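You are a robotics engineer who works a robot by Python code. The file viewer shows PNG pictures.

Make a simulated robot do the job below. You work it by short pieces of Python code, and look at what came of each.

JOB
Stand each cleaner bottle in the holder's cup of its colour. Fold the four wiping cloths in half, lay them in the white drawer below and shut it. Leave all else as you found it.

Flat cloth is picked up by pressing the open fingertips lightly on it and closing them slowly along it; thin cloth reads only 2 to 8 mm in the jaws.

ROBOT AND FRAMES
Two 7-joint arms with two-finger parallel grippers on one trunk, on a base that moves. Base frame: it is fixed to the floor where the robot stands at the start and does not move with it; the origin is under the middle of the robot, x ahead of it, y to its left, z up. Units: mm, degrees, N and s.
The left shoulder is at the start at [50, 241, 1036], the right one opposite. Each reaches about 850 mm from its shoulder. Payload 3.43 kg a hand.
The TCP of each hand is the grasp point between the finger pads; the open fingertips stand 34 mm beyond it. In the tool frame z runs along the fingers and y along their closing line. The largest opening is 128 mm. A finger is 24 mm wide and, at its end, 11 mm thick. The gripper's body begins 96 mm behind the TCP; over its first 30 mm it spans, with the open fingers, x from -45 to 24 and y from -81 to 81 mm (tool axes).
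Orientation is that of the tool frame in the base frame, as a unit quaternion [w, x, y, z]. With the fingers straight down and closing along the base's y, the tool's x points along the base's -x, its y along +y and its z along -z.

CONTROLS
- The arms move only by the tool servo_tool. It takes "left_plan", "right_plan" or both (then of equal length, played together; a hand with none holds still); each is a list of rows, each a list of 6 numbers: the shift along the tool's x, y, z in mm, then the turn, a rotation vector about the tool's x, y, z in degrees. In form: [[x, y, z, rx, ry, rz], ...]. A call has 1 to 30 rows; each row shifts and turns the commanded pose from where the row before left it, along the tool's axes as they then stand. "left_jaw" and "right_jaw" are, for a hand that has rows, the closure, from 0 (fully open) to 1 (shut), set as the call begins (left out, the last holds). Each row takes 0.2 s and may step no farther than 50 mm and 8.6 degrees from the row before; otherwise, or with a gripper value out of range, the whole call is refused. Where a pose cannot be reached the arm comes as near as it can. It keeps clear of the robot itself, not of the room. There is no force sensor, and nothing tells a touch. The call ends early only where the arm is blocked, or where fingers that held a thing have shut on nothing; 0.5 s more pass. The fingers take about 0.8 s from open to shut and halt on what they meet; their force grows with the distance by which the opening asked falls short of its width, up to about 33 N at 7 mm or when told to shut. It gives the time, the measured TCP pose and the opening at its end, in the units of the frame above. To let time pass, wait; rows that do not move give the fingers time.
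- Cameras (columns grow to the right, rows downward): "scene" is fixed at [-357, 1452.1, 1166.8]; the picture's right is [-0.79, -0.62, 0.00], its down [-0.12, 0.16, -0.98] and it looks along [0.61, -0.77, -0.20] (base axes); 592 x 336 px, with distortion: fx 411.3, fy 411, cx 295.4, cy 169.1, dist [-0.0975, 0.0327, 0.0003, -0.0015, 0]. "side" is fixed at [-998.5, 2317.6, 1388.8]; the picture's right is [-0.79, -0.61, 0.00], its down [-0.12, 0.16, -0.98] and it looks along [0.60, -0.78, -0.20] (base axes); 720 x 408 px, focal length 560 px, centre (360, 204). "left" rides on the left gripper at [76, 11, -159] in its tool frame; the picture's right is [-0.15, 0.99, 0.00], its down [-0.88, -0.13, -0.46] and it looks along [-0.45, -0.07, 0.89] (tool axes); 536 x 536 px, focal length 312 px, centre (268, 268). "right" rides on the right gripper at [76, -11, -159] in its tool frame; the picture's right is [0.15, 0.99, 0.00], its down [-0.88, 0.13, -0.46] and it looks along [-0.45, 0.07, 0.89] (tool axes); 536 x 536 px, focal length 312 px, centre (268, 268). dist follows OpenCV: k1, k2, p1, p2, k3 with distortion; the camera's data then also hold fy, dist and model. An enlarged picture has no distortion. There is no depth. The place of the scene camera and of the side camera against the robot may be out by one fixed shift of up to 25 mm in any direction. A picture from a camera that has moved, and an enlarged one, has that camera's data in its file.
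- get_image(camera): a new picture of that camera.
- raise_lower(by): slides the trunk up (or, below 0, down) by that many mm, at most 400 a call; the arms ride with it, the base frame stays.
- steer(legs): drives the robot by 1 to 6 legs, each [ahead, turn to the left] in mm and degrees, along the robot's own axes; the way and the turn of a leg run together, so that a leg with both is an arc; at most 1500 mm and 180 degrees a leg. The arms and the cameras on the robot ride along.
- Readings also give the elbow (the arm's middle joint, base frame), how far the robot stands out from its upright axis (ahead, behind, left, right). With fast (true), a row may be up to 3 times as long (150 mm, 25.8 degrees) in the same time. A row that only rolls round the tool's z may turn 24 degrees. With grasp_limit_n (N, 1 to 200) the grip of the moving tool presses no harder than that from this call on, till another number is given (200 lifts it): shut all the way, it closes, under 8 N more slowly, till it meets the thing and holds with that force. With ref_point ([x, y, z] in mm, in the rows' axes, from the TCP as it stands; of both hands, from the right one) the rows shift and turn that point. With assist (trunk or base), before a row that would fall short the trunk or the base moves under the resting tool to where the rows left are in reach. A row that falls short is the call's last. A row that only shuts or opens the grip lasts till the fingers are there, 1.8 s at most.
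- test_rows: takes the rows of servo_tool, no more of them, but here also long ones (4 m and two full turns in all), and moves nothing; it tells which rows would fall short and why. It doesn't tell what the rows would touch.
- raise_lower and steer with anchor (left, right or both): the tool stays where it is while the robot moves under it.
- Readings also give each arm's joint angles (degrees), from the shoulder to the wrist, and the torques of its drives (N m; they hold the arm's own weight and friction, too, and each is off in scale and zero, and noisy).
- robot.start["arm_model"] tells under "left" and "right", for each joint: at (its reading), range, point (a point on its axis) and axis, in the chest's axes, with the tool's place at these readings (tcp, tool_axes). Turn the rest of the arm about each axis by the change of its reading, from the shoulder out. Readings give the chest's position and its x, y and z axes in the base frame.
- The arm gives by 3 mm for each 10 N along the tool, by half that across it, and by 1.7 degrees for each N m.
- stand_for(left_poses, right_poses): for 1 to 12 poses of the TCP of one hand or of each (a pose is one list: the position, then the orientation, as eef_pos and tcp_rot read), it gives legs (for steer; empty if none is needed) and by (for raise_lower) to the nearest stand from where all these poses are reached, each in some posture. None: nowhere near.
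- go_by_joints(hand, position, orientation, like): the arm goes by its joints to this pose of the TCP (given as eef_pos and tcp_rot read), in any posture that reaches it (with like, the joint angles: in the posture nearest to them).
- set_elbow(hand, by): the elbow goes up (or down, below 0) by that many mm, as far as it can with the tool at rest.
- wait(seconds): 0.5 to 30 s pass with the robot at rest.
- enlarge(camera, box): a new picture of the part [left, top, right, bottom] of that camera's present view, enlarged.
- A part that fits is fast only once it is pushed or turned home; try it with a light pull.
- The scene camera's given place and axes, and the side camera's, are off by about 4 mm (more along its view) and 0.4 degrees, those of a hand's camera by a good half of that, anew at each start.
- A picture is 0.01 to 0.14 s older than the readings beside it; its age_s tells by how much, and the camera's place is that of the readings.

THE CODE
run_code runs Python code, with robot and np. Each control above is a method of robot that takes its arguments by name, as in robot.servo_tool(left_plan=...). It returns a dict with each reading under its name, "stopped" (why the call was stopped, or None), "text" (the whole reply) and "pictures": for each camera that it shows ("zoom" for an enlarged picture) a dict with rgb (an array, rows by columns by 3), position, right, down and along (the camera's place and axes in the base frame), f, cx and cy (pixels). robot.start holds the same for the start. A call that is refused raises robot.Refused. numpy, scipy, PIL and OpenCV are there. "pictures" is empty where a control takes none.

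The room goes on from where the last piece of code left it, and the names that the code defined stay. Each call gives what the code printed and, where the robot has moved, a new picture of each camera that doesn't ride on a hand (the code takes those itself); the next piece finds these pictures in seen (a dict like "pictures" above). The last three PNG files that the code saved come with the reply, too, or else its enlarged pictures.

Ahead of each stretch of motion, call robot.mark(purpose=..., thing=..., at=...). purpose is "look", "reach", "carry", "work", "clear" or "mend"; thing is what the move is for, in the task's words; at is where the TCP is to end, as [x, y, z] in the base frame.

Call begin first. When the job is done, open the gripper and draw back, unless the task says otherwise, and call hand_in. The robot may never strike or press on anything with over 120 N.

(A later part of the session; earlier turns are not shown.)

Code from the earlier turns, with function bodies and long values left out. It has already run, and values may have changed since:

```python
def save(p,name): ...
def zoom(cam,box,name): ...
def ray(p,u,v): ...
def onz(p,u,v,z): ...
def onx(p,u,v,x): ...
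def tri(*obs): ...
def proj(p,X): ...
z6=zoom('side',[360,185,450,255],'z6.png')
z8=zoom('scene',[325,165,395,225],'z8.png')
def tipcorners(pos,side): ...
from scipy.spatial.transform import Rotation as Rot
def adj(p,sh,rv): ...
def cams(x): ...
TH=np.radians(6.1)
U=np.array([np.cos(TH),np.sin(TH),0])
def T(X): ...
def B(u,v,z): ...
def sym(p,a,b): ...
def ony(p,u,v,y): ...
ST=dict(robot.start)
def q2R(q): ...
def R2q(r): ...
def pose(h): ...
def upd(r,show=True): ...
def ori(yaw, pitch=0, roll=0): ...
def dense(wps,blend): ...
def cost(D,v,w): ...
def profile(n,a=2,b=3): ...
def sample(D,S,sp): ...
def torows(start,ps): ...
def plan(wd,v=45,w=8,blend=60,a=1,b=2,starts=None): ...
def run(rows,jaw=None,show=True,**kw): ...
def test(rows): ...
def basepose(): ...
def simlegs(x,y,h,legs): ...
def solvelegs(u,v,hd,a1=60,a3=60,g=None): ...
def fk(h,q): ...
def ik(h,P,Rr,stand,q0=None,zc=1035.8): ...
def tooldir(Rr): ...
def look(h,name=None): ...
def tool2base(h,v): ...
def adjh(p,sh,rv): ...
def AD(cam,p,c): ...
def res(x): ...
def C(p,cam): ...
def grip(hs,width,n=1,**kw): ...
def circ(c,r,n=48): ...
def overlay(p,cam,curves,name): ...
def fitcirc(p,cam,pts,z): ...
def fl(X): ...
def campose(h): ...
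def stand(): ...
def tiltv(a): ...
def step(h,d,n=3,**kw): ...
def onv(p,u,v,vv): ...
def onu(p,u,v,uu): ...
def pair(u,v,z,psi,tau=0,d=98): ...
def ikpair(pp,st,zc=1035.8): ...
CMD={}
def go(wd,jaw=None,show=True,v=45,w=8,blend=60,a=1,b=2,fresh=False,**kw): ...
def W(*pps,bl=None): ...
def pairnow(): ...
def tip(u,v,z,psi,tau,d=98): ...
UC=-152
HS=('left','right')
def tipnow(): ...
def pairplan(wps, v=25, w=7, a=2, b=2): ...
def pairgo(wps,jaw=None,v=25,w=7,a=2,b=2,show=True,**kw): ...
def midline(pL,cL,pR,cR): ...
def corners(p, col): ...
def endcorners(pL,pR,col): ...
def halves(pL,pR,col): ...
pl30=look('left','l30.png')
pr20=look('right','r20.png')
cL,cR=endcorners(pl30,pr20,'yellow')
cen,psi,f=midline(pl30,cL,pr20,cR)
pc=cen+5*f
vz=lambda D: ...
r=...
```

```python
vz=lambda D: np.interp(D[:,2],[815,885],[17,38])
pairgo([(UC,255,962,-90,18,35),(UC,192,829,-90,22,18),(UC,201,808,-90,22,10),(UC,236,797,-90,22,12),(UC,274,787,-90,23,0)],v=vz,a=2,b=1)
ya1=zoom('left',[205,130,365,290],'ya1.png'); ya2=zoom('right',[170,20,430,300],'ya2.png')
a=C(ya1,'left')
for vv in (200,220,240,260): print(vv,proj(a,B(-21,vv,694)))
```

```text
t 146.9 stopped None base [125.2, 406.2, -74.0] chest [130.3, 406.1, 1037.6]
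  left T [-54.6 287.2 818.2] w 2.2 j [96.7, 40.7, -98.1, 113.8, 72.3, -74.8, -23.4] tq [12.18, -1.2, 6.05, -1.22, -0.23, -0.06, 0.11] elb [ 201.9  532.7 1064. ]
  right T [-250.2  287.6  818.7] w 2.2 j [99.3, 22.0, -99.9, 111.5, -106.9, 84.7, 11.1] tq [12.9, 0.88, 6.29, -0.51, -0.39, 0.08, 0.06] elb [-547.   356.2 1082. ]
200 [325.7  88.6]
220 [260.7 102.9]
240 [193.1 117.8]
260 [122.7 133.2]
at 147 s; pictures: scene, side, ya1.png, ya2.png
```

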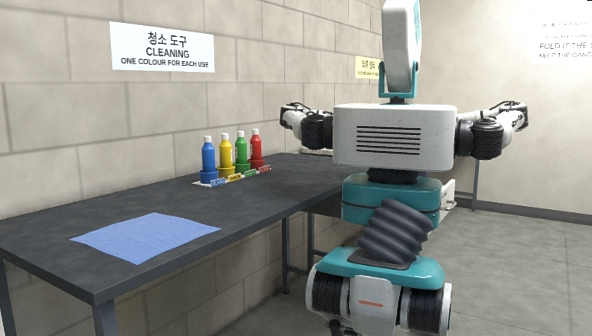

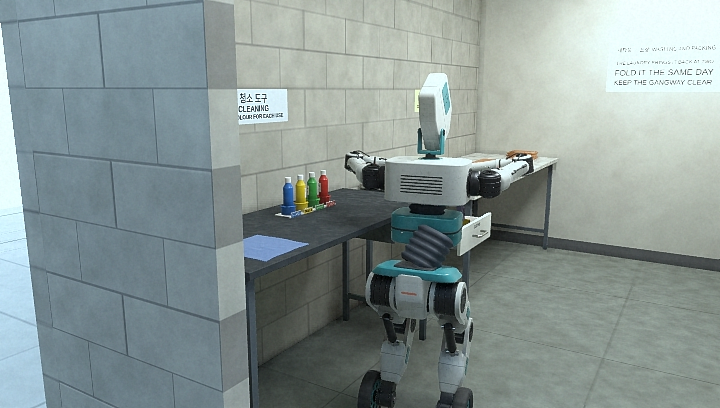

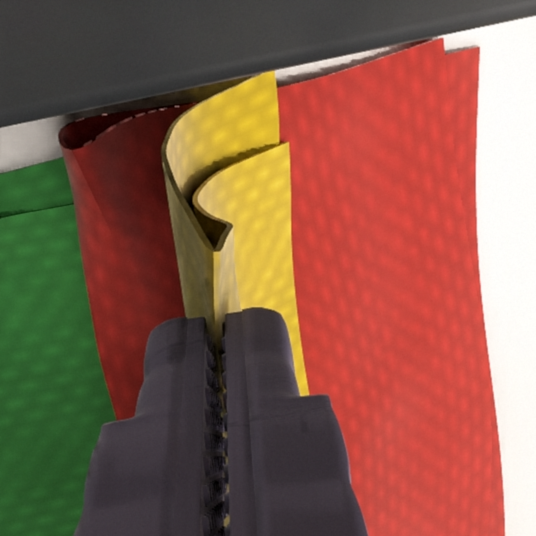

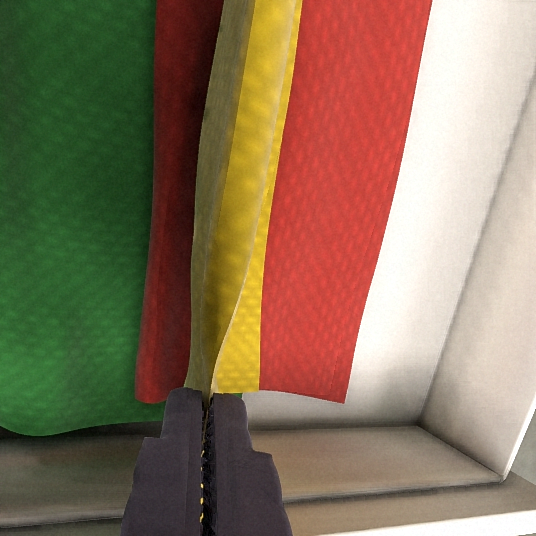

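```python
pairgo([(UC,300,772,-90,23,15),(UC,327,748,-90,24,15),(UC,350,711,-90,25,0)],v=16,a=1,b=2)
robot.mark(purpose='clear',thing='yellow wiping cloth',at=fl(B(UC,345,915)))
pairgo([(UC,352,714,-90,25,0)],v=10,a=0,b=0,jaw={'left':22,'right':22},show=False)
pairgo([(UC,372,762,-90,24,30),(UC+5,330,880,-85,5,0)],v=32,a=2,b=2)
pl33=look('left','l33.png'); pr23=look('right','r23.png'); ya3=zoom('left',[205,120,395,310],'ya3.png')
```

```text
t 149.2 stopped None base [125.2, 406.2, -74.0] chest [130.4, 406.3, 1038.4]
  left T [-54.1 364.7 741.9] w 2.2 j [88.8, 46.5, -107.0, 130.1, 52.6, -72.1, -7.8] tq [10.16, -0.61, 4.86, 0.57, -0.29, -0.06, 0.15] elb [ 222.5  555.6 1028. ]
  right T [-249.9  363.9  741.9] w 2.2 j [91.7, 16.3, -108.3, 122.3, -120.3, 86.1, 30.7] tq [11.97, 0.0, 5.65, 0.75, -0.44, 0.42, 0.09] elb [-516.5  350.  1041. ]
t 152.2 stopped None base [125.2, 406.2, -74.0] chest [130.4, 406.1, 1035.9]
  left T [-50.4 341.6 914.9] w 22.1 j [108.0, 38.5, -91.1, 106.0, 101.9, -93.5, -27.0] tq [12.13, -0.84, 5.4, -1.7, -0.03, 0.13, 0.22] elb [ 191.1  534.8 1114. ]
  right T [-244.9  324.5  914.7] w 22.1 j [103.8, 21.4, -85.3, 100.6, -80.4, 96.6, -5.2] tq [13.59, 0.64, 6.2, -1.12, -0.02, 0.01, 0.02] elb [-544.4  362.  1108. ]
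at 152 s; pictures: scene, side, l33.png, r23.png, ya3.png
```

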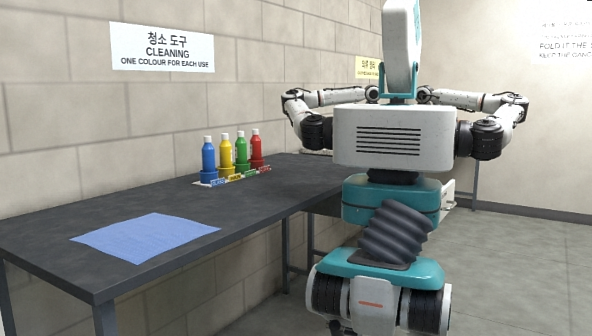

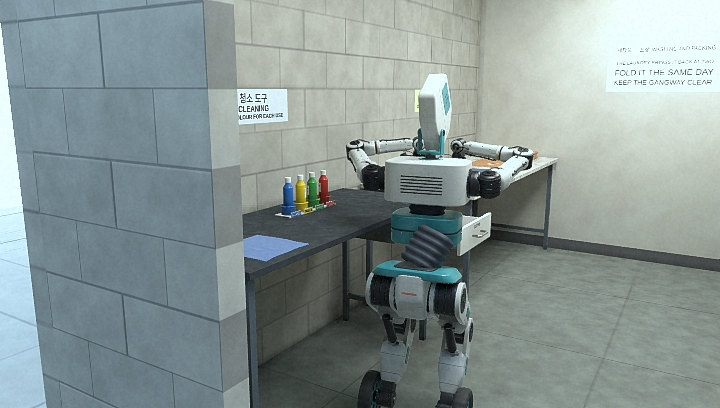

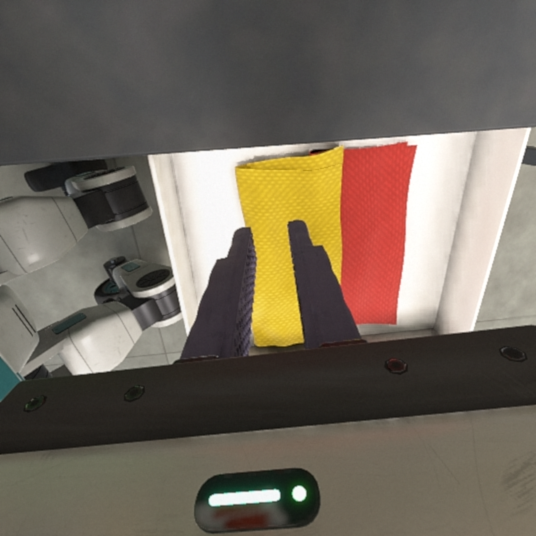

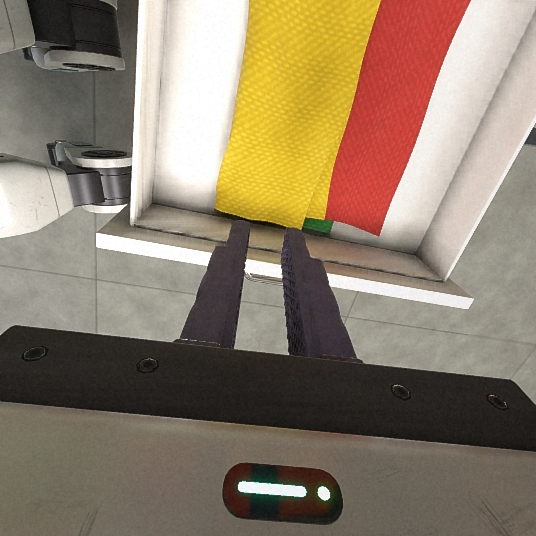

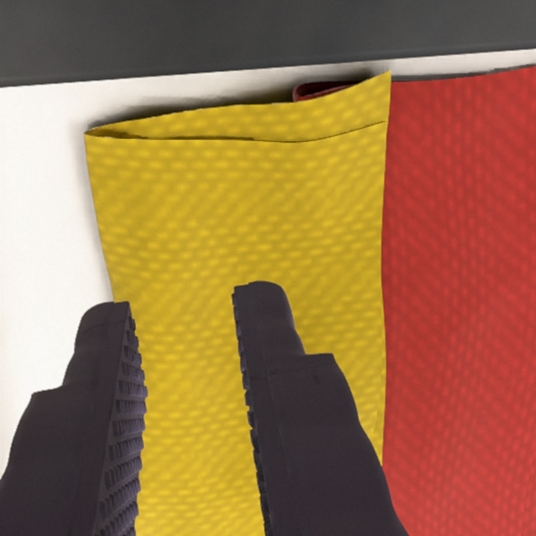

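```python
ya4=zoom('right',[205,110,385,260],'ya4.png')
a=C(ya3,'left'); b=C(pr23,'right')
for uv in[(85,133),(391,70),(386,121)]: print('L',uv,T(onz(a,*uv,698)))
for uv in[(215,210),(303,228),(326,218),(378,236),(333,232)]: print('R',uv,T(onz(b,*uv,698)))
x,y,h=basepose()
for legs in ([[-290,0],[0,90]],[[-330,0],[0,82]],[[-250,-5],[-90,85]],[[-260,-8],[0,105]]):
    e=simlegs(x,y,h,legs); st=(*T([e[0],e[1],0])[:2],e[2]-np.degrees(TH)); print(legs,np.round(st,1))
    for pp in [tip(174,1236,819,0,0)]: ikpair(pp,st)
```

```text
L (85, 133) [-28.8 364.3 698. ]
L (391, 70) [-13.4 238.5 698. ]
L (386, 121) [-33.2 239.7 698. ]
R (215, 210) [-290.3  360.5  698. ]
R (303, 228) [-290.6  247.1  698. ]
R (326, 218) [-271.6  221.8  698. ]
R (378, 236) [-280.9  144.5  698. ]
R (333, 232) [-287.8  206.6  698. ]
[[-290, 0], [0, 90]] [-320.9 1037.     9.9]
   left [ 99.7  35.3 -95.6  80.2  97.8 -91.5 -55.3] 0.0 [ -83.8 1488.5 1078.7]
   right [ 96.7   4.8 -90.   69.3 -84.   92.9 -15.5] 0.0 [  74.7  854.8 1071.9]
[[-330, 0], [0, 82]] [-327.7 1076.4    1.9]
   left [100.8  43.5 -96.1  89.1  97.8 -91.5 -46.6] 0.0 [ -57.5 1525.6 1078.3]
   right [ 96.6  -0.8 -89.9  63.8 -84.1  92.9 -23.4] 0.0 [  36.8  871.1 1071.5]
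[[-250, -5], [-90, 85]] [-363.5 1054.6   -0.1]
   left [100.4  44.  -96.5  80.5  97.2 -92.  -53.6] 0.0 [ -79.  1496.  1076.2]
   right [ 96.4 -14.5 -90.4  38.8 -84.6  93.6 -36.6] 0.0 [ -20.6  909.7 1068.4]
[[-260, -8], [0, 105]] [-297.7 1009.7   16.9]
   left [ 99.3  29.8 -95.1  76.8  97.9 -91.4 -60.2] 0.0 [ -96.  1466.1 1079. ]
   right [ 96.9  11.5 -90.   78.8 -83.6  92.7  -5.6] 0.0 [ 124.7  841.9 1072.9]
at 152 s; pictures: ya4.png
```

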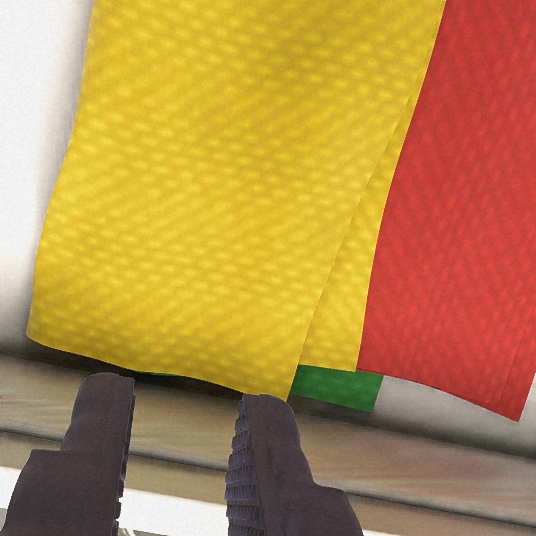

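```python
robot.mark(purpose='reach',thing='blue wiping cloth',at=fl(B(176,1236,853)))
r=upd(robot.steer(legs=[[-265,-6],[0,100]]),False); CMD.clear(); print(r['stopped'],stand(),tipnow())
if not r['stopped']:
    pairgo([(176,1236,862,0,0,0)],v=44,a=1,b=2,jaw={'left':48,'right':48})
    pl34=look('left','l34.png'); pr24=look('right','r24.png')
    cL,cR=endcorners(pl34,pr24,'blue'); print(cL,cR)
    cen,psi,f=midline(pl34,cL,pr24,cR)
```

```text
None (np.float64(-302.89989680659244), np.float64(1015.5374057682739), np.float64(13.362281295516064)) [ 110.2 1164.7  880.5    8.6    5.    97.8]
t 159.8 stopped None base [73.5, 665.6, 19.2] chest [70.6, 665.4, 1036.0]
  left T [ 175.7 1334.2  896.4] w 48.3 j [103.0, 33.2, -93.1, 77.3, 100.0, -96.4, -59.0] tq [15.13, -0.56, 5.3, -1.26, 0.24, 0.03, 0.26] elb [ -88.9 1471.9 1096. ]
  right T [ 175.6 1138.5  895.6] w 48.3 j [100.6, 6.1, -87.7, 71.3, -81.0, 96.7, -10.8] tq [16.2, 1.27, 5.87, -0.07, -0.11, -0.11, 0.14] elb [ 101.1  850.2 1094. ]
[(np.float64(85.5), np.float64(207.5)), (np.int64(442), np.float64(151.5))] [(np.float64(94.5), np.int64(238)), (np.int64(413), np.int64(278))]
corners [[35.9, 1366.0], [299.9, 1367.4], [40.3, 1103.9], [305.5, 1106.5]] centre [ 170.4 1236. ] psi 1.1 along f [-132.0, 132.0, -132.6, 132.6]
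at 160 s; pictures: scene, side, l34.png, r24.png
```

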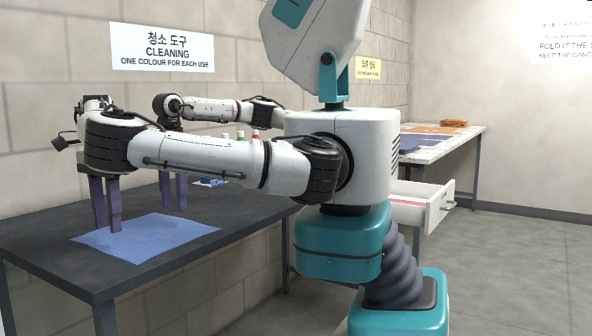

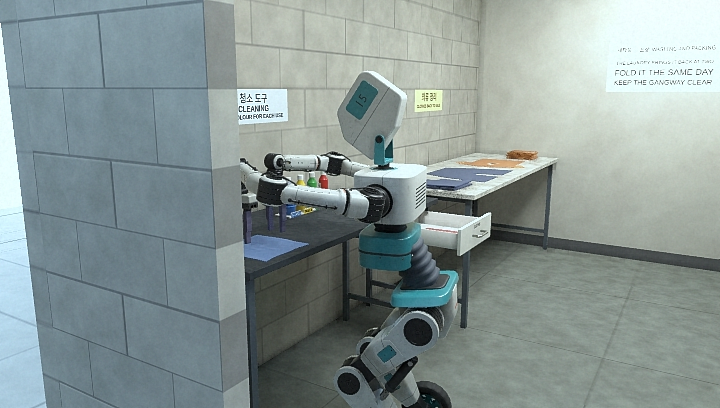

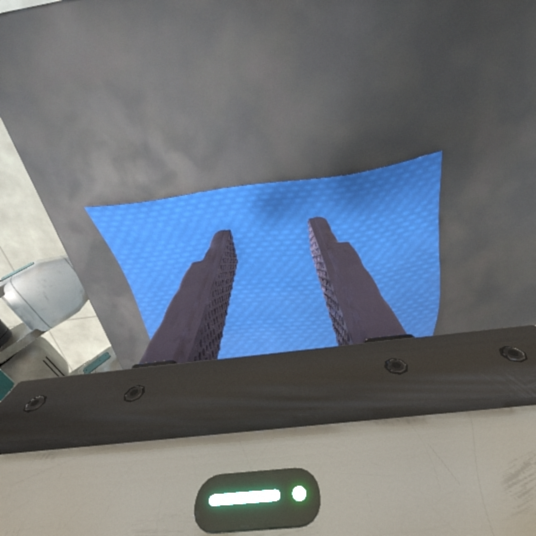

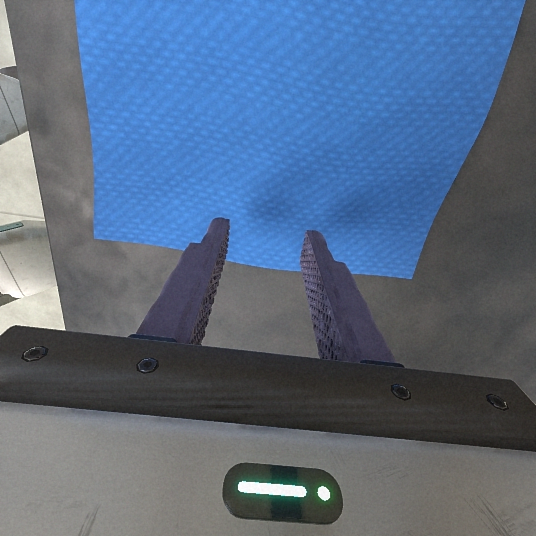

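```python
pc=cen+7*f
CMD.clear()
pairgo([(pc[0],pc[1],818.5,psi,0,0)],v=15,a=0,b=2)
if all(854<ST[h+'_eef_pos'][2]<857.5 for h in HS):
    robot.mark(purpose='work',thing='blue wiping cloth',at=fl(B(pc[0],pc[1],1000)))
    grip(['left','right'],0,grasp_limit_n=7)
    if max(ST[h+'_grip_width'] for h in HS)>4: grip(['left','right'],0,grasp_limit_n=25)
    pl35=look('left','l35.png'); pr25=look('right','r25.png'); halves(pl35,pr25,'blue')
    yb1=zoom('scene',[60,185,230,275],'yb1.png')
```

```text
t 160.8 stopped None base [73.5, 665.6, 19.2] chest [70.0, 665.2, 1036.3]
  left T [ 175.5 1334.1  855.3] w 48.3 j [98.9, 34.3, -93.9, 79.9, 96.8, -92.2, -56.8] tq [11.03, -1.14, 3.95, -0.77, 0.14, 0.17, 0.17] elb [ -89.4 1477.  1076. ]
  right T [ 179.1 1138.   855.6] w 48.1 j [96.9, 7.0, -89.8, 73.2, -84.0, 92.7, -11.4] tq [13.31, 0.45, 4.65, -0.02, 0.15, 0.04, 0.02] elb [ 104.7  845.8 1074.1]
t 165.0 stopped None base [73.5, 665.6, 19.2] chest [70.2, 665.2, 1036.0]
  left T [ 176.2 1333.7  855.4] w 9.2 j [98.7, 34.4, -93.6, 80.1, 96.6, -92.0, -56.7] tq [12.09, -0.34, 3.73, -0.96, 0.12, -0.42, 0.19] elb [ -89.4 1477.  1075. ]
  right T [ 178.7 1138.   855.5] w 10.3 j [96.8, 7.2, -89.7, 73.3, -83.9, 92.6, -11.4] tq [13.82, 0.76, 4.7, -0.16, -0.11, 0.08, 0.09] elb [ 105.7  845.7 1073. ]
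t 166.1 stopped None base [73.5, 665.6, 19.2] chest [69.9, 665.1, 1036.1]
  left T [ 176.6 1333.3  855.6] w 3.0 j [98.7, 34.1, -93.6, 79.8, 96.5, -92.2, -56.8] tq [10.94, -0.95, 3.35, -0.92, 0.25, -0.39, 0.18] elb [ -88.5 1475.9 1075. ]
  right T [ 180.1 1138.5  857.7] w 3.0 j [97.0, 6.9, -89.6, 72.8, -83.9, 92.8, -11.6] tq [12.05, 0.42, 3.07, 0.49, 0.26, 0.27, 0.1] elb [ 104.8  846.8 1074. ]
[(np.float64(76.5), np.float64(221.5)), (np.int64(434), np.float64(164.5))] [(np.float64(89.5), np.int64(261)), (np.int64(401), np.int64(299))]
left near/far lengths [-121.5, 101.2]
right near/far lengths [-119.4, 105.2]
at 166 s; pictures: scene, side, l35.png, r25.png, yb1.png
```

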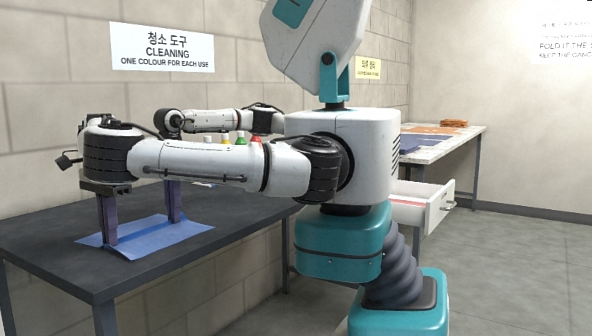

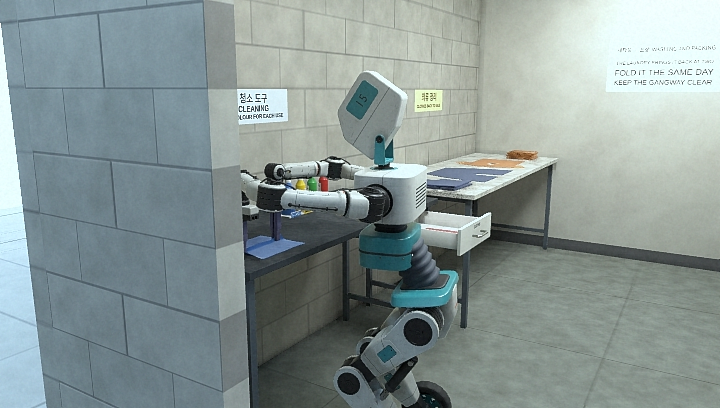

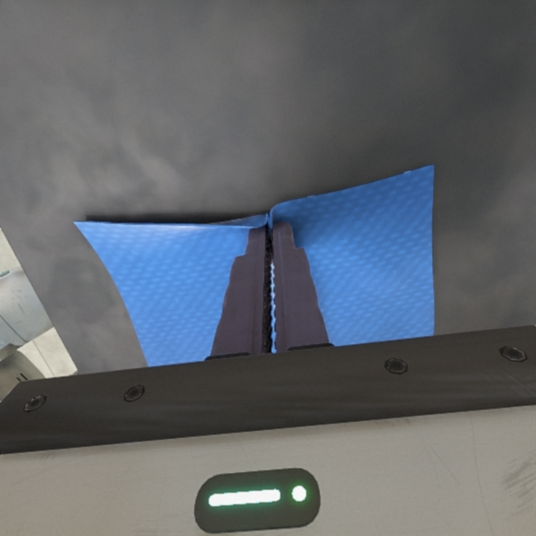

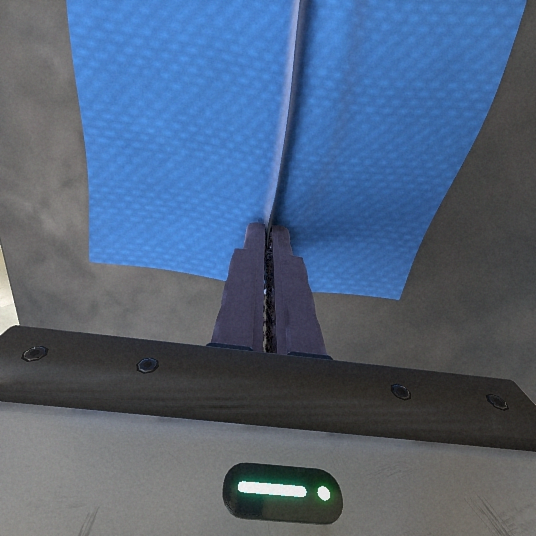

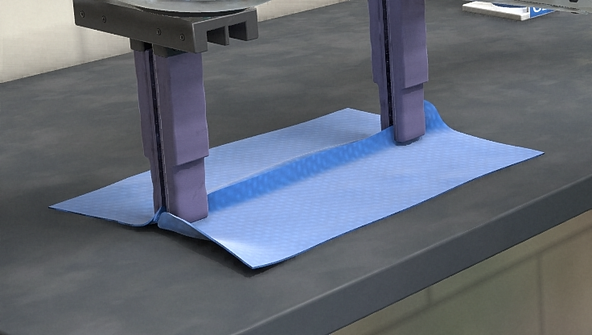

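```python
vz=lambda D: np.interp(D[:,2],[850,960],[18,32])
r=pairgo([(pc[0],pc[1],945,psi,3,35),(pc[0]-20,pc[1]-20,972,psi,14,0)],v=vz,a=2,b=2,jaw={'left':0,'right':0},grasp_limit_n=25)
yb2=zoom('scene',[60,130,240,250],'yb2.png'); yb3=zoom('left',[205,130,365,290],'yb3.png'); pr26=look('right','r26.png')
x,y,h=basepose()
for legs in ([[0,-96],[270,3]],[[50,-100],[240,6]],[[30,-97],[255,3]]):
    e=simlegs(x,y,h,legs); st=(*T([e[0],e[1],0])[:2],e[2]-np.degrees(TH)); print(legs,np.round(st,1))
```

```text
t 168.4 stopped None base [73.5, 665.6, 19.2] chest [70.5, 665.5, 1035.5]
  left T [ 147.  1313.2 1004.8] w 3.0 j [113.9, 39.9, -86.6, 93.1, 100.0, -97.0, -47.6] tq [12.78, -1.29, 5.43, -2.24, -0.23, 0.09, 0.14] elb [-129.8 1493.4 1138. ]
  right T [ 151.1 1117.9 1005.7] w 2.4 j [113.7, 10.1, -83.1, 84.5, -81.9, 102.0, -2.5] tq [14.17, 2.49, 5.13, -1.63, -0.42, 0.3, 0.03] elb [  83.2  823.9 1162. ]
[[0, -96], [270, 3]] [-261.4  748.8  -79.6]
[[50, -100], [240, 6]] [-241.2  751.   -80.6]
[[30, -97], [255, 3]] [-246.5  747.7  -80.6]
at 169 s; pictures: scene, side, yb2.png, yb3.png, r26.png
```

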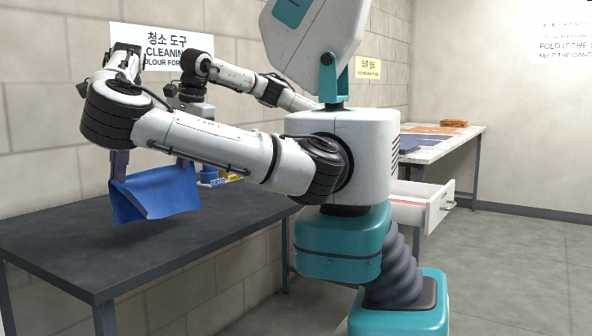

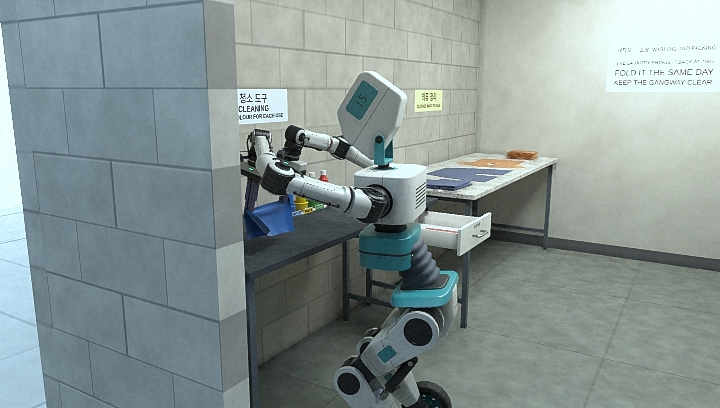

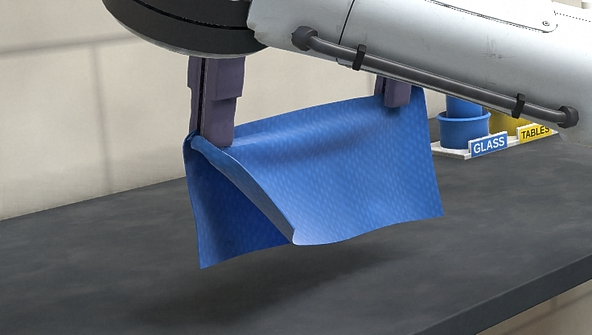

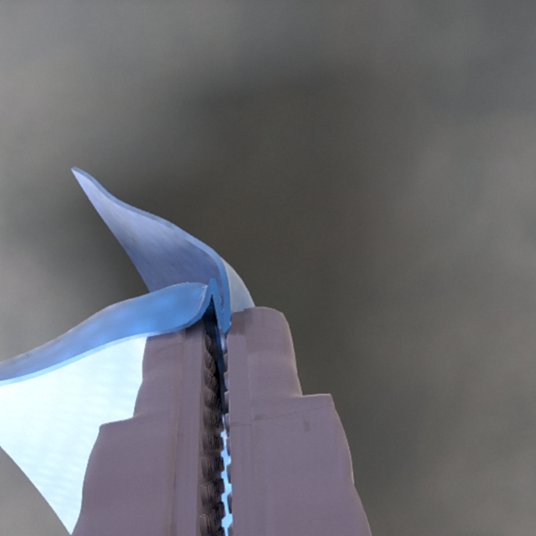

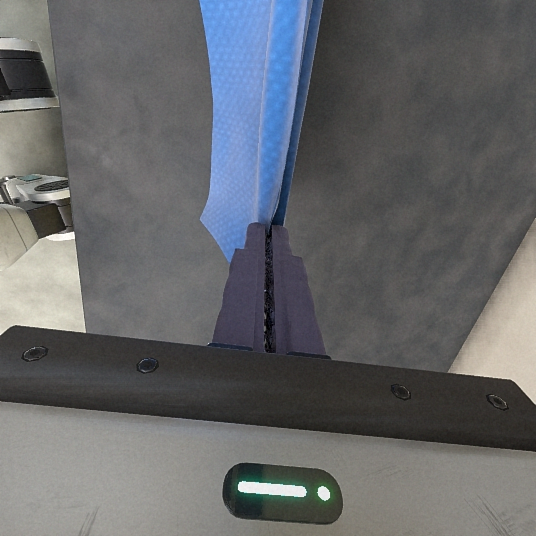

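```python
legs=[[0,-96],[338,3]]; e=simlegs(x,y,h,legs); st=(*T([e[0],e[1],0])[:2],e[2]-np.degrees(TH)); print(np.round(st,1))
ok=True
for pp in [tip(UC,345,950,-90,5),tip(UC,345,850,-90,-5),tip(UC,265,795,-90,-15),tip(UC,200,712,-90,-20),tip(UC,185,765,-90,-18)]:
    ikpair(pp,st); ok&=all(ik(hh,*pp[hh],st)[1]<1 for hh in HS)
if ok:
    robot.mark(purpose='carry',thing='blue wiping cloth',at=fl(B(UC,190,744)))
    r=upd(robot.steer(legs=legs)); CMD.clear(); print(stand(),tipnow())
    pl36=look('left','l36.png'); pr27=look('right','r27.png')
```

```text
[-251.   681.6  -79.6]
   left [118.2  39.4 -85.7 115.1 114.9 -98.3 -21.9] 0.0 [ 213.6  490.7 1156.4]
   right [113.9  24.  -78.  113.7 -65.7 101.2  14.1] 0.0 [-538.2  309.4 1157.6]
   left [106.   37.7 -92.6 113.7 109.  -93.6 -24.3] 0.0 [ 210.8  463.4 1106. ]
   right [100.9  26.6 -85.4 114.9 -72.2  93.6   9.9] 0.0 [-547.8  291.2 1091.5]
   left [ 95.9  24.3 -95.1  82.9 106.9 -98.1 -41.5] 0.0 [ 155.2  411.  1064. ]
   right [ 91.4  24.8 -88.2  91.  -74.1  95.7 -12.3] 0.0 [-536.9  283.9 1043.3]
   left [ 85.2   8.  -96.1  47.5 100.8 -99.3 -60.6] 0.0 [  73.9  376.6 1008. ]
   right [ 82.5  16.6 -90.4  64.3 -78.4  95.2 -31.7] 0.0 [-493.5  281.3  996. ]
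   left [  90.3    7.5  -94.4   46.4  102.  -102.8  -60.8] 0.0 [  71.3  374.6 1036.1]
   right [ 87.6  16.5 -88.4  63.9 -77.2  99.3 -31.1] 0.0 [-492.7  278.9 1023.6]
t 175.5 stopped None base [152.7, 332.0, -74.3] chest [154.5, 332.0, 1035.5]
  left T [  11.7  206.3 1004.1] w 3.0 j [113.8, 39.9, -86.6, 93.1, 99.9, -97.0, -47.5] tq [12.69, -1.69, 5.4, -2.87, -0.2, -0.1, 0.1] elb [ 210.5  471.4 1138. ]
  right T [-183.2  214.9 1004.9] w 2.4 j [113.6, 10.1, -83.1, 84.5, -81.9, 102.0, -2.6] tq [13.87, 2.4, 5.45, -1.65, -0.28, 0.34, 0.05] elb [-472.4  302.  1161. ]
(np.float64(-255.01344487886365), np.float64(675.0207722218738), np.float64(-80.42376635793184)) [-86.  202.3 971.5 -92.5  14.1  97.5]
at 176 s; pictures: scene, side, l36.png, r27.png
```

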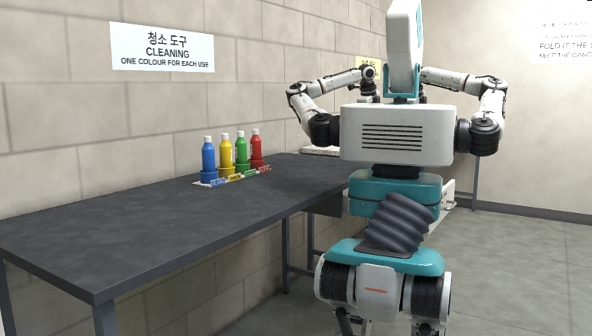

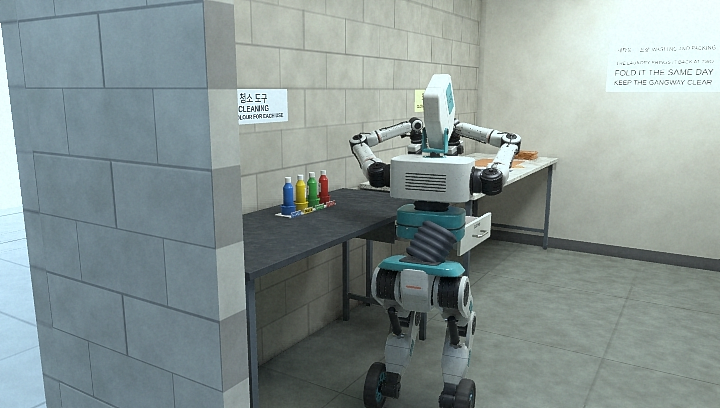

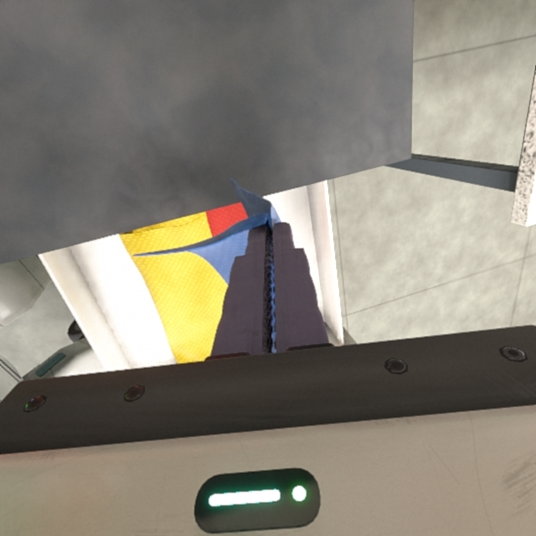

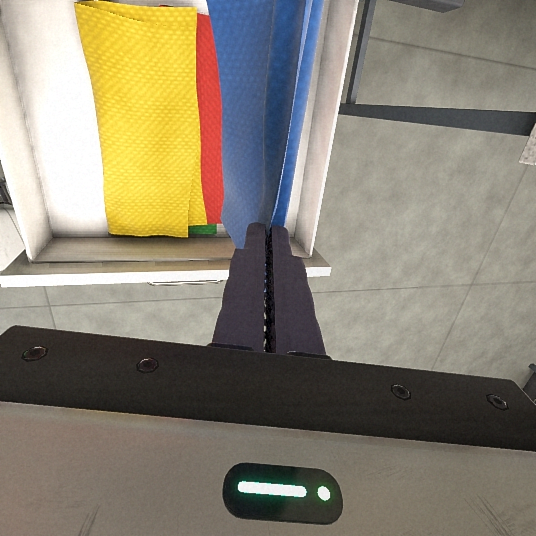

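```python
print(tipnow())
vz=lambda D: np.interp(D[:,2],[820,890],[17,36])
pairgo([(UC,245,965,-90,9,35),(UC,324,850,-90,0,20),(UC,316,818,-90,-4,10),(UC,281,802,-90,-9,12),(UC,243,791,-90,-14,0)],v=vz,a=2,b=1)
yc1=zoom('left',[100,110,340,350],'yc1.png'); yc2=zoom('right',[110,10,400,300],'yc2.png')
a=C(yc1,'left')
for vv in (260,300,340,380): print(vv,proj(a,B(-21,vv,702)))
```

```text
[-86.  202.3 971.5 -92.5  14.1  97.5]
t 180.5 stopped None base [152.9, 331.6, -74.3] chest [154.6, 331.8, 1034.9]
  left T [-54.1 234.9 824. ] w 3.0 j [96.5, 24.6, -96.5, 80.9, 106.6, -96.9, -43.4] tq [15.12, 0.29, 5.12, -1.04, -0.01, -0.52, 0.22] elb [ 148.5  399.6 1065. ]
  right T [-249.6  235.   824.1] w 2.4 j [93.4, 22.2, -91.4, 86.9, -73.4, 93.8, -15.4] tq [15.59, 1.4, 5.75, 0.15, 0.06, 0.41, 0.09] elb [-533.1  279.3 1052. ]
260 [386.9 122.4]
300 [291.5 133.2]
340 [203.4 143.1]
380 [122.  152.3]
at 181 s; pictures: scene, side, yc1.png, yc2.png
```

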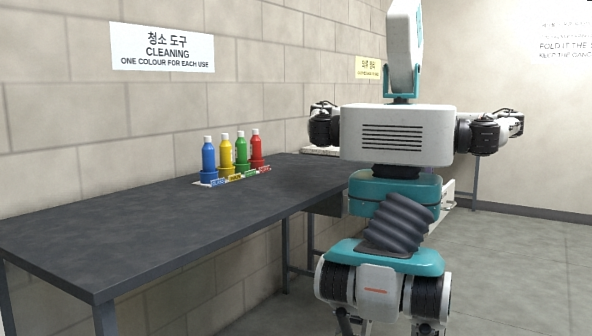

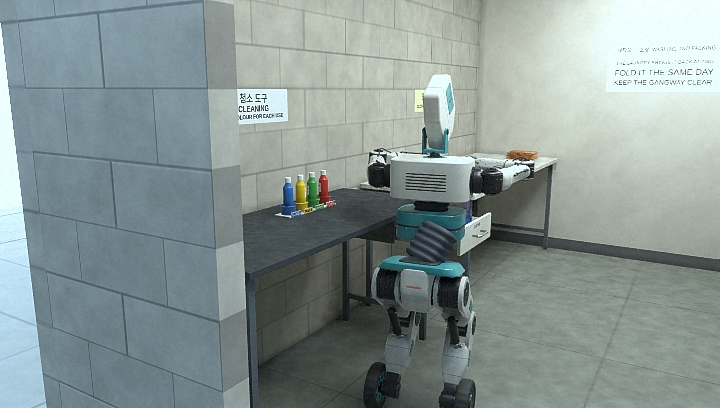

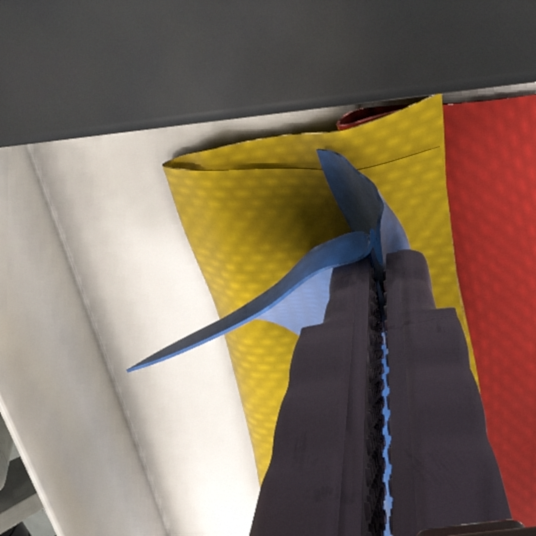

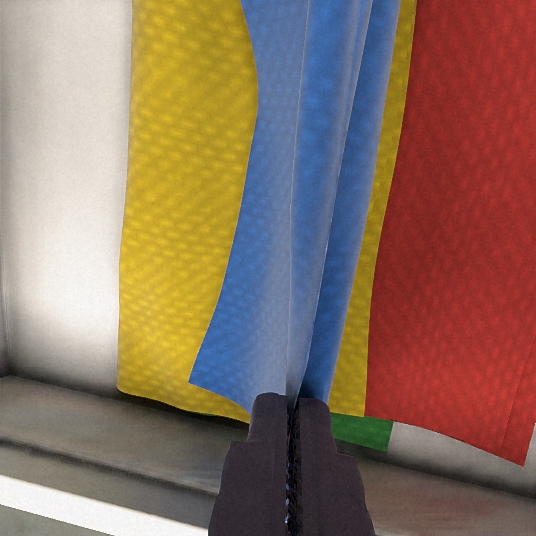

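```python
pairgo([(UC,220,776,-90,-16,15),(UC,196,748,-90,-18,15),(UC,175,706,-90,-20,0)],v=16,a=1,b=2)
pl37=look('left','l37.png'); pr28=look('right','r28.png')
```

```text
t 183.2 stopped None base [152.9, 331.6, -74.3] chest [154.5, 331.8, 1034.9]
  left T [-54.2 163.2 738.2] w 3.0 j [85.4, 5.0, -98.5, 38.8, 102.2, -98.8, -65.7] tq [17.41, -0.26, 3.06, -1.31, -0.13, -0.46, 0.23] elb [  49.9  361.8 1007. ]
  right T [-249.5  163.9  737.7] w 2.4 j [84.0, 11.6, -94.4, 55.1, -75.7, 94.2, -37.1] tq [17.41, 1.19, 4.49, 0.24, -0.02, 0.38, 0.02] elb [-476.1  276.3 1001. ]
at 183 s; pictures: scene, side, l37.png, r28.png
```

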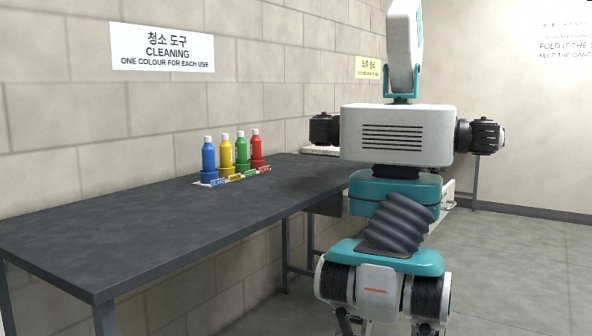

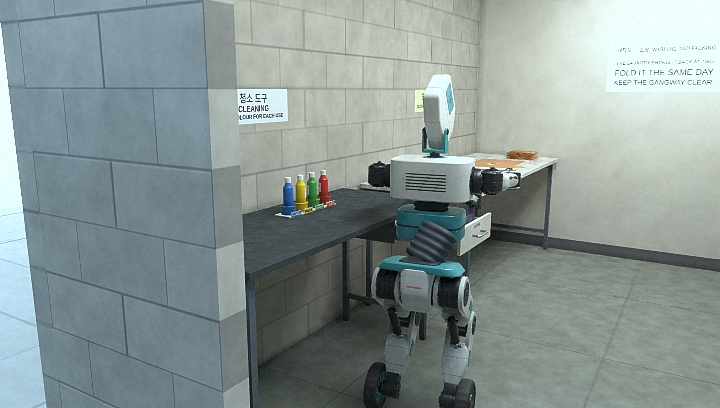

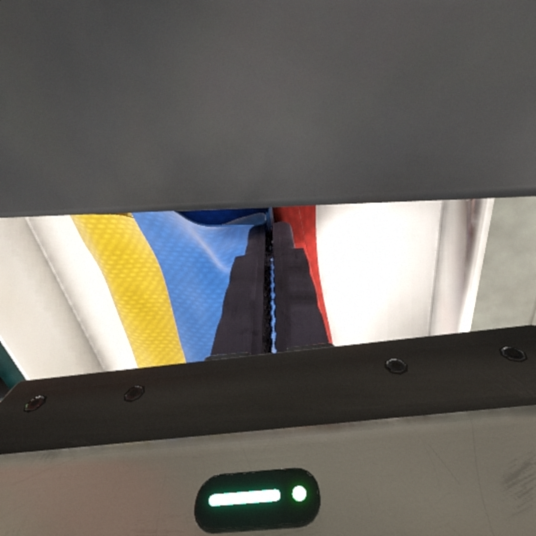

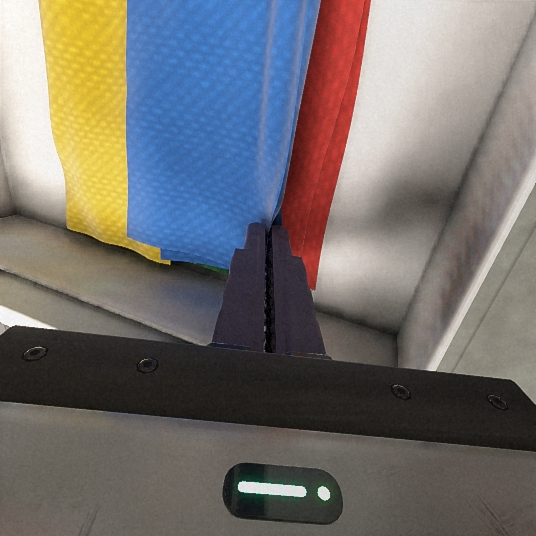

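```python
robot.mark(purpose='clear',thing='blue wiping cloth',at=fl(B(UC,230,915)))
pairgo([(UC,174,710,-90,-19,0)],v=10,a=0,b=0,jaw={'left':24,'right':24},show=False)
pairgo([(UC,163,758,-90,-14,25),(UC-5,235,880,-90,0,0)],v=28,a=2,b=2)
pl38=look('left','l38.png'); pr29=look('right','r29.png'); yd1=zoom('left',[160,120,360,320],'yd1.png')
```

```text
t 186.3 stopped None base [152.9, 331.5, -74.3] chest [154.6, 331.5, 1035.1]
  left T [-59.  234.7 914.1] w 24.0 j [106.4, 30.0, -91.3, 93.1, 104.8, -95.9, -35.7] tq [13.37, -1.42, 5.66, -2.05, 0.19, -0.11, 0.15] elb [ 171.4  425.3 1113. ]
  right T [-255.5  234.6  913.7] w 24.3 j [106.0, 25.0, -89.2, 97.2, -74.6, 95.4, -7.3] tq [13.75, -0.08, 6.03, -1.0, 0.03, 0.07, 0.04] elb [-549.9  292.2 1115. ]
at 186 s; pictures: scene, side, l38.png, r29.png, yd1.png
```

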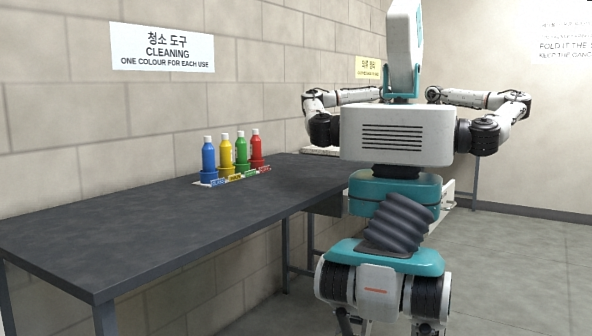

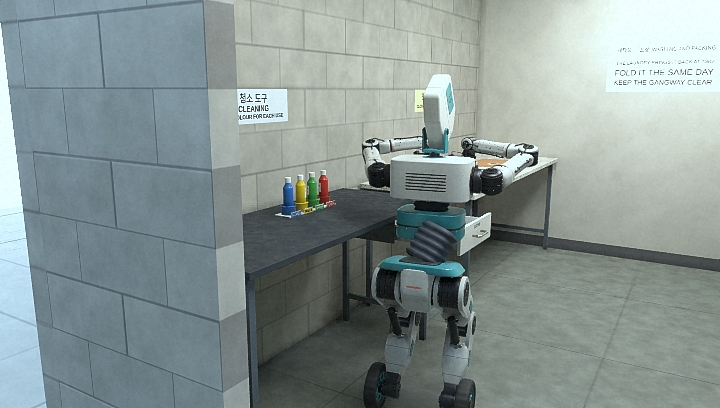

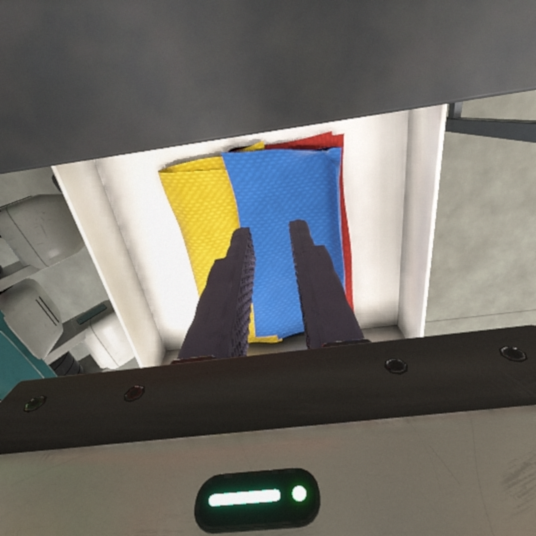

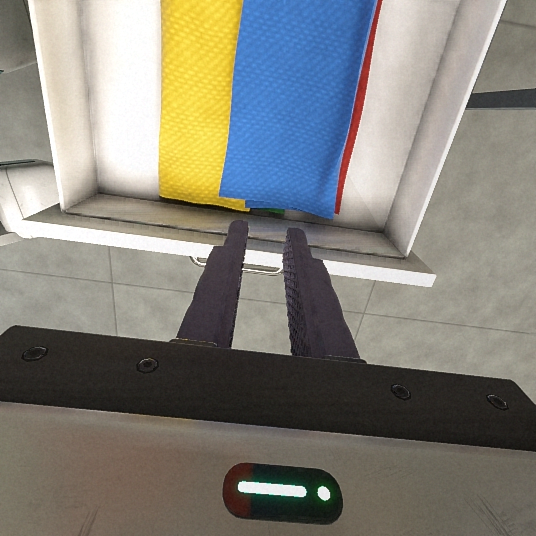

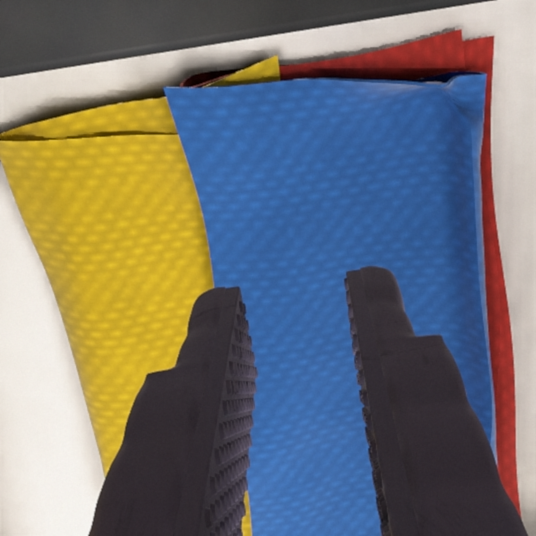

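```python
yd2=zoom('right',[145,120,365,250],'yd2.png')
a=C(yd1,'left'); b=C(pr29,'right')
for uv in[(165,87),(486,73),(0,135)]: print('L',uv,T(onz(a,*uv,705)))
for uv in[(220,195),(245,208),(334,219),(244,0),(377,0)]: print('R',uv,T(onz(b,*uv,705)))
print('drawer front top',T(onz(b,22,237,789)),T(onz(b,432,287,789)))
print('bar',T(onz(b,205,263,726)),T(onz(b,265,271,726)))
yd3=zoom('side',[440,200,500,260],'yd3.png')
print(stand())
```

```text
L (165, 87) [-18.2 285.6 705. ]
L (486, 73) [-31.8 154.1 705. ]
L (0, 135) [-27.  359.1 705. ]
R (220, 195) [-276.8  287.6  705. ]
R (245, 208) [-288.1  256.6  705. ]
R (334, 219) [-286.   147.1  705. ]
R (244, 0) [-93.7 279.5 705. ]
R (377, 0) [-75.8 158.3 705. ]
drawer front top [-323.3  464.7  789. ] [-319.5   49.4  789. ]
bar [-358.2  297.   726. ] [-358.5  222.1  726. ]
(np.float64(-254.96714312011852), np.float64(674.5129768426735), np.float64(-80.42376635793184))
at 186 s; pictures: yd2.png, yd3.png
```

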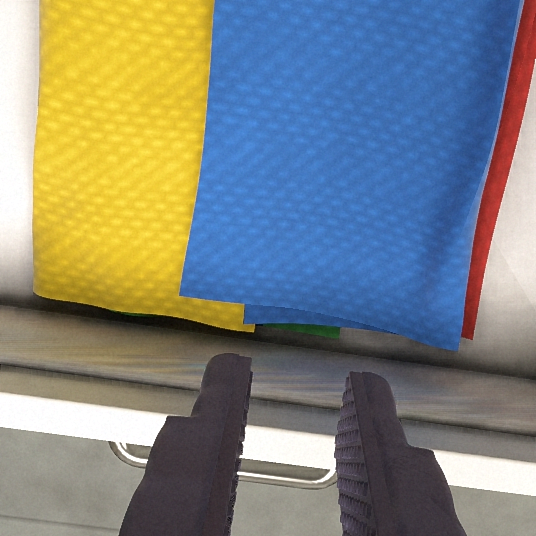

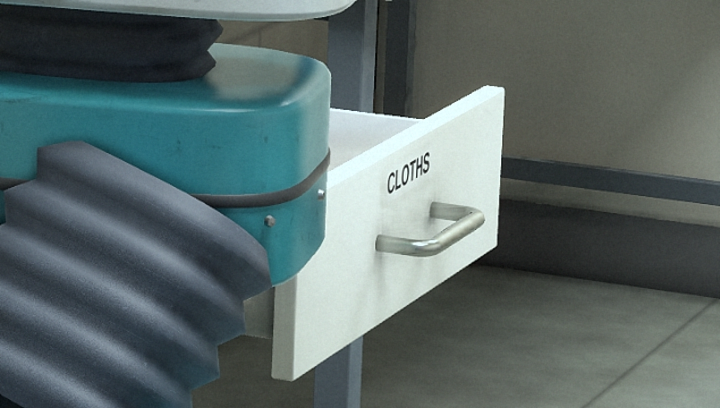

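```python
z6n=C(z6,'side'); z8n=C(z8,'scene')
print('housing front corner',[T(tri((z6n,*p1),(z8n,*p2))[0]) for p1,p2 in [((300,341),(196,294)),((302,210),(199,143))]])
for vv in (450,455,460,465): print(vv,T(onv(z6n,298,280,vv)),T(onv(z8n,192,230,vv)))
print('facade inner edge',T(onv(z6n,317,280,465)),T(onv(z8n,218,230,465)),'outer',T(onv(z6n,332,280,465)),T(onv(z8n,237,230,465)))
Rp_=tiltv(12)*pose('right')[1]; Rp_=tiltv(12)*Rot.from_euler('z',-90,degrees=True)*ori(-90); dp=tooldir(Rp_); xp=Rp_.apply([1,0,0])
def pushpose(ubar): return (B(ubar,258,726)-18*dp-18*xp,Rp_)
print(T(pushpose(-358)[0]),T(pushpose(-25)[0]))
q=None
for ub in(-370,-200,-15):
    q,e,el=ik('right',*pushpose(ub),stand(),q); print(ub,q,e,el)
CMD.clear()
wdA={'left':[(B(110,400,940),pose('left')[1])],'right':[(pushpose(-374)[0]-125*dp+12*U,Rp_,50),pushpose(-372)]}
rowsA=plan(wdA,v=36,a=2,b=2); test(rowsA)
rowsB=plan({'right':[pushpose(-15)]},v=30,starts={'right':pushpose(-372)})
test({'right':rowsA['right']+rowsB['right']})
```

```text
housing front corner [array([ 21.9, 447.2, 670.1]), array([ 13.1, 464.6, 785.3])]
450 [ 23.  450.  722.7] [ 24.8 450.  717.1]
455 [ 20.4 455.  724.2] [ 22.4 455.  718.7]
460 [ 17.8 460.  725.6] [ 20.  460.  720.3]
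465 [ 15.2 465.  727.1] [ 17.6 465.  722. ]
facade inner edge [ -2.3 465.  729.4] [ -2.2 465.  725. ] outer [-16.  465.  731.3] [-16.4 465.  727.2]
[-379.3  258.   739.9] [-46.3 258.  739.9]
-370 [  87.7   60.4 -100.3  120.7  -93.2   68.7  -20.4] 0.0 [-712.2  374.1 1025.3]
-200 [ 86.7  28.5 -98.1 106.7 -95.3  69.6  -1.7] 0.0 [-566.1  286.  1016.6]
-15 [ 84.8  -6.1 -95.7  70.9 -92.6  71.5  -3.1] 0.0 [-381.8  293.4 1006. ]
10 rows: every row is in reach
24 rows: right hand would fall short: row 22, 23, 24 (row 22: the arm would meet the other arm; short by 4.0 mm and 0.0 degrees; the last pose is in reach with the trunk moved by 150.0 mm; with assist the robot looks for a place from which the rows are in reach)
at 186 s; pictures: scene, side
```

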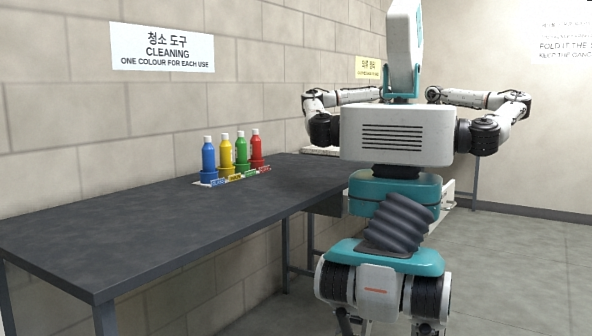

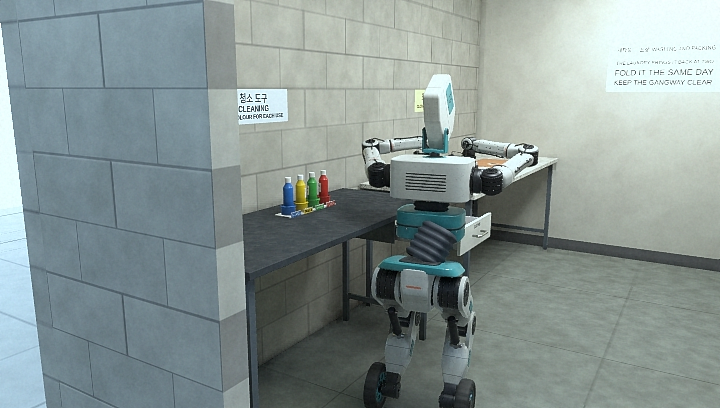

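```python
robot.mark(purpose='reach',thing='white drawer handle',at=fl(pushpose(-372)[0]))
go(wdA,v=36,a=2,b=2,fresh=True)
pr30=look('right','r30.png'); ye1=zoom('side',[440,185,520,260],'ye1.png')
test(plan({'right':[pushpose(-15)]},v=30,starts=CMD))
```

```text
t 188.8 stopped None base [152.9, 331.6, -74.3] chest [154.5, 331.6, 1035.8]
  left T [110.4 399.4 940. ] w 24.0 j [114.4, 73.4, -87.7, 123.5, 110.8, -107.0, -46.0] tq [7.03, -3.84, 4.3, -2.16, 0.09, -0.02, 0.22] elb [ 294.5  617.3 1081.1]
  right T [-393.5  258.9  740.6] w 24.3 j [85.0, 60.9, -97.1, 121.0, -93.8, 70.5, -20.6] tq [10.46, 1.12, 5.91, 1.44, 0.06, -0.19, 0.08] elb [-713.8  377.1 1019. ]
14 rows: every row is in reach
at 189 s; pictures: scene, side, r30.png, ye1.png
```

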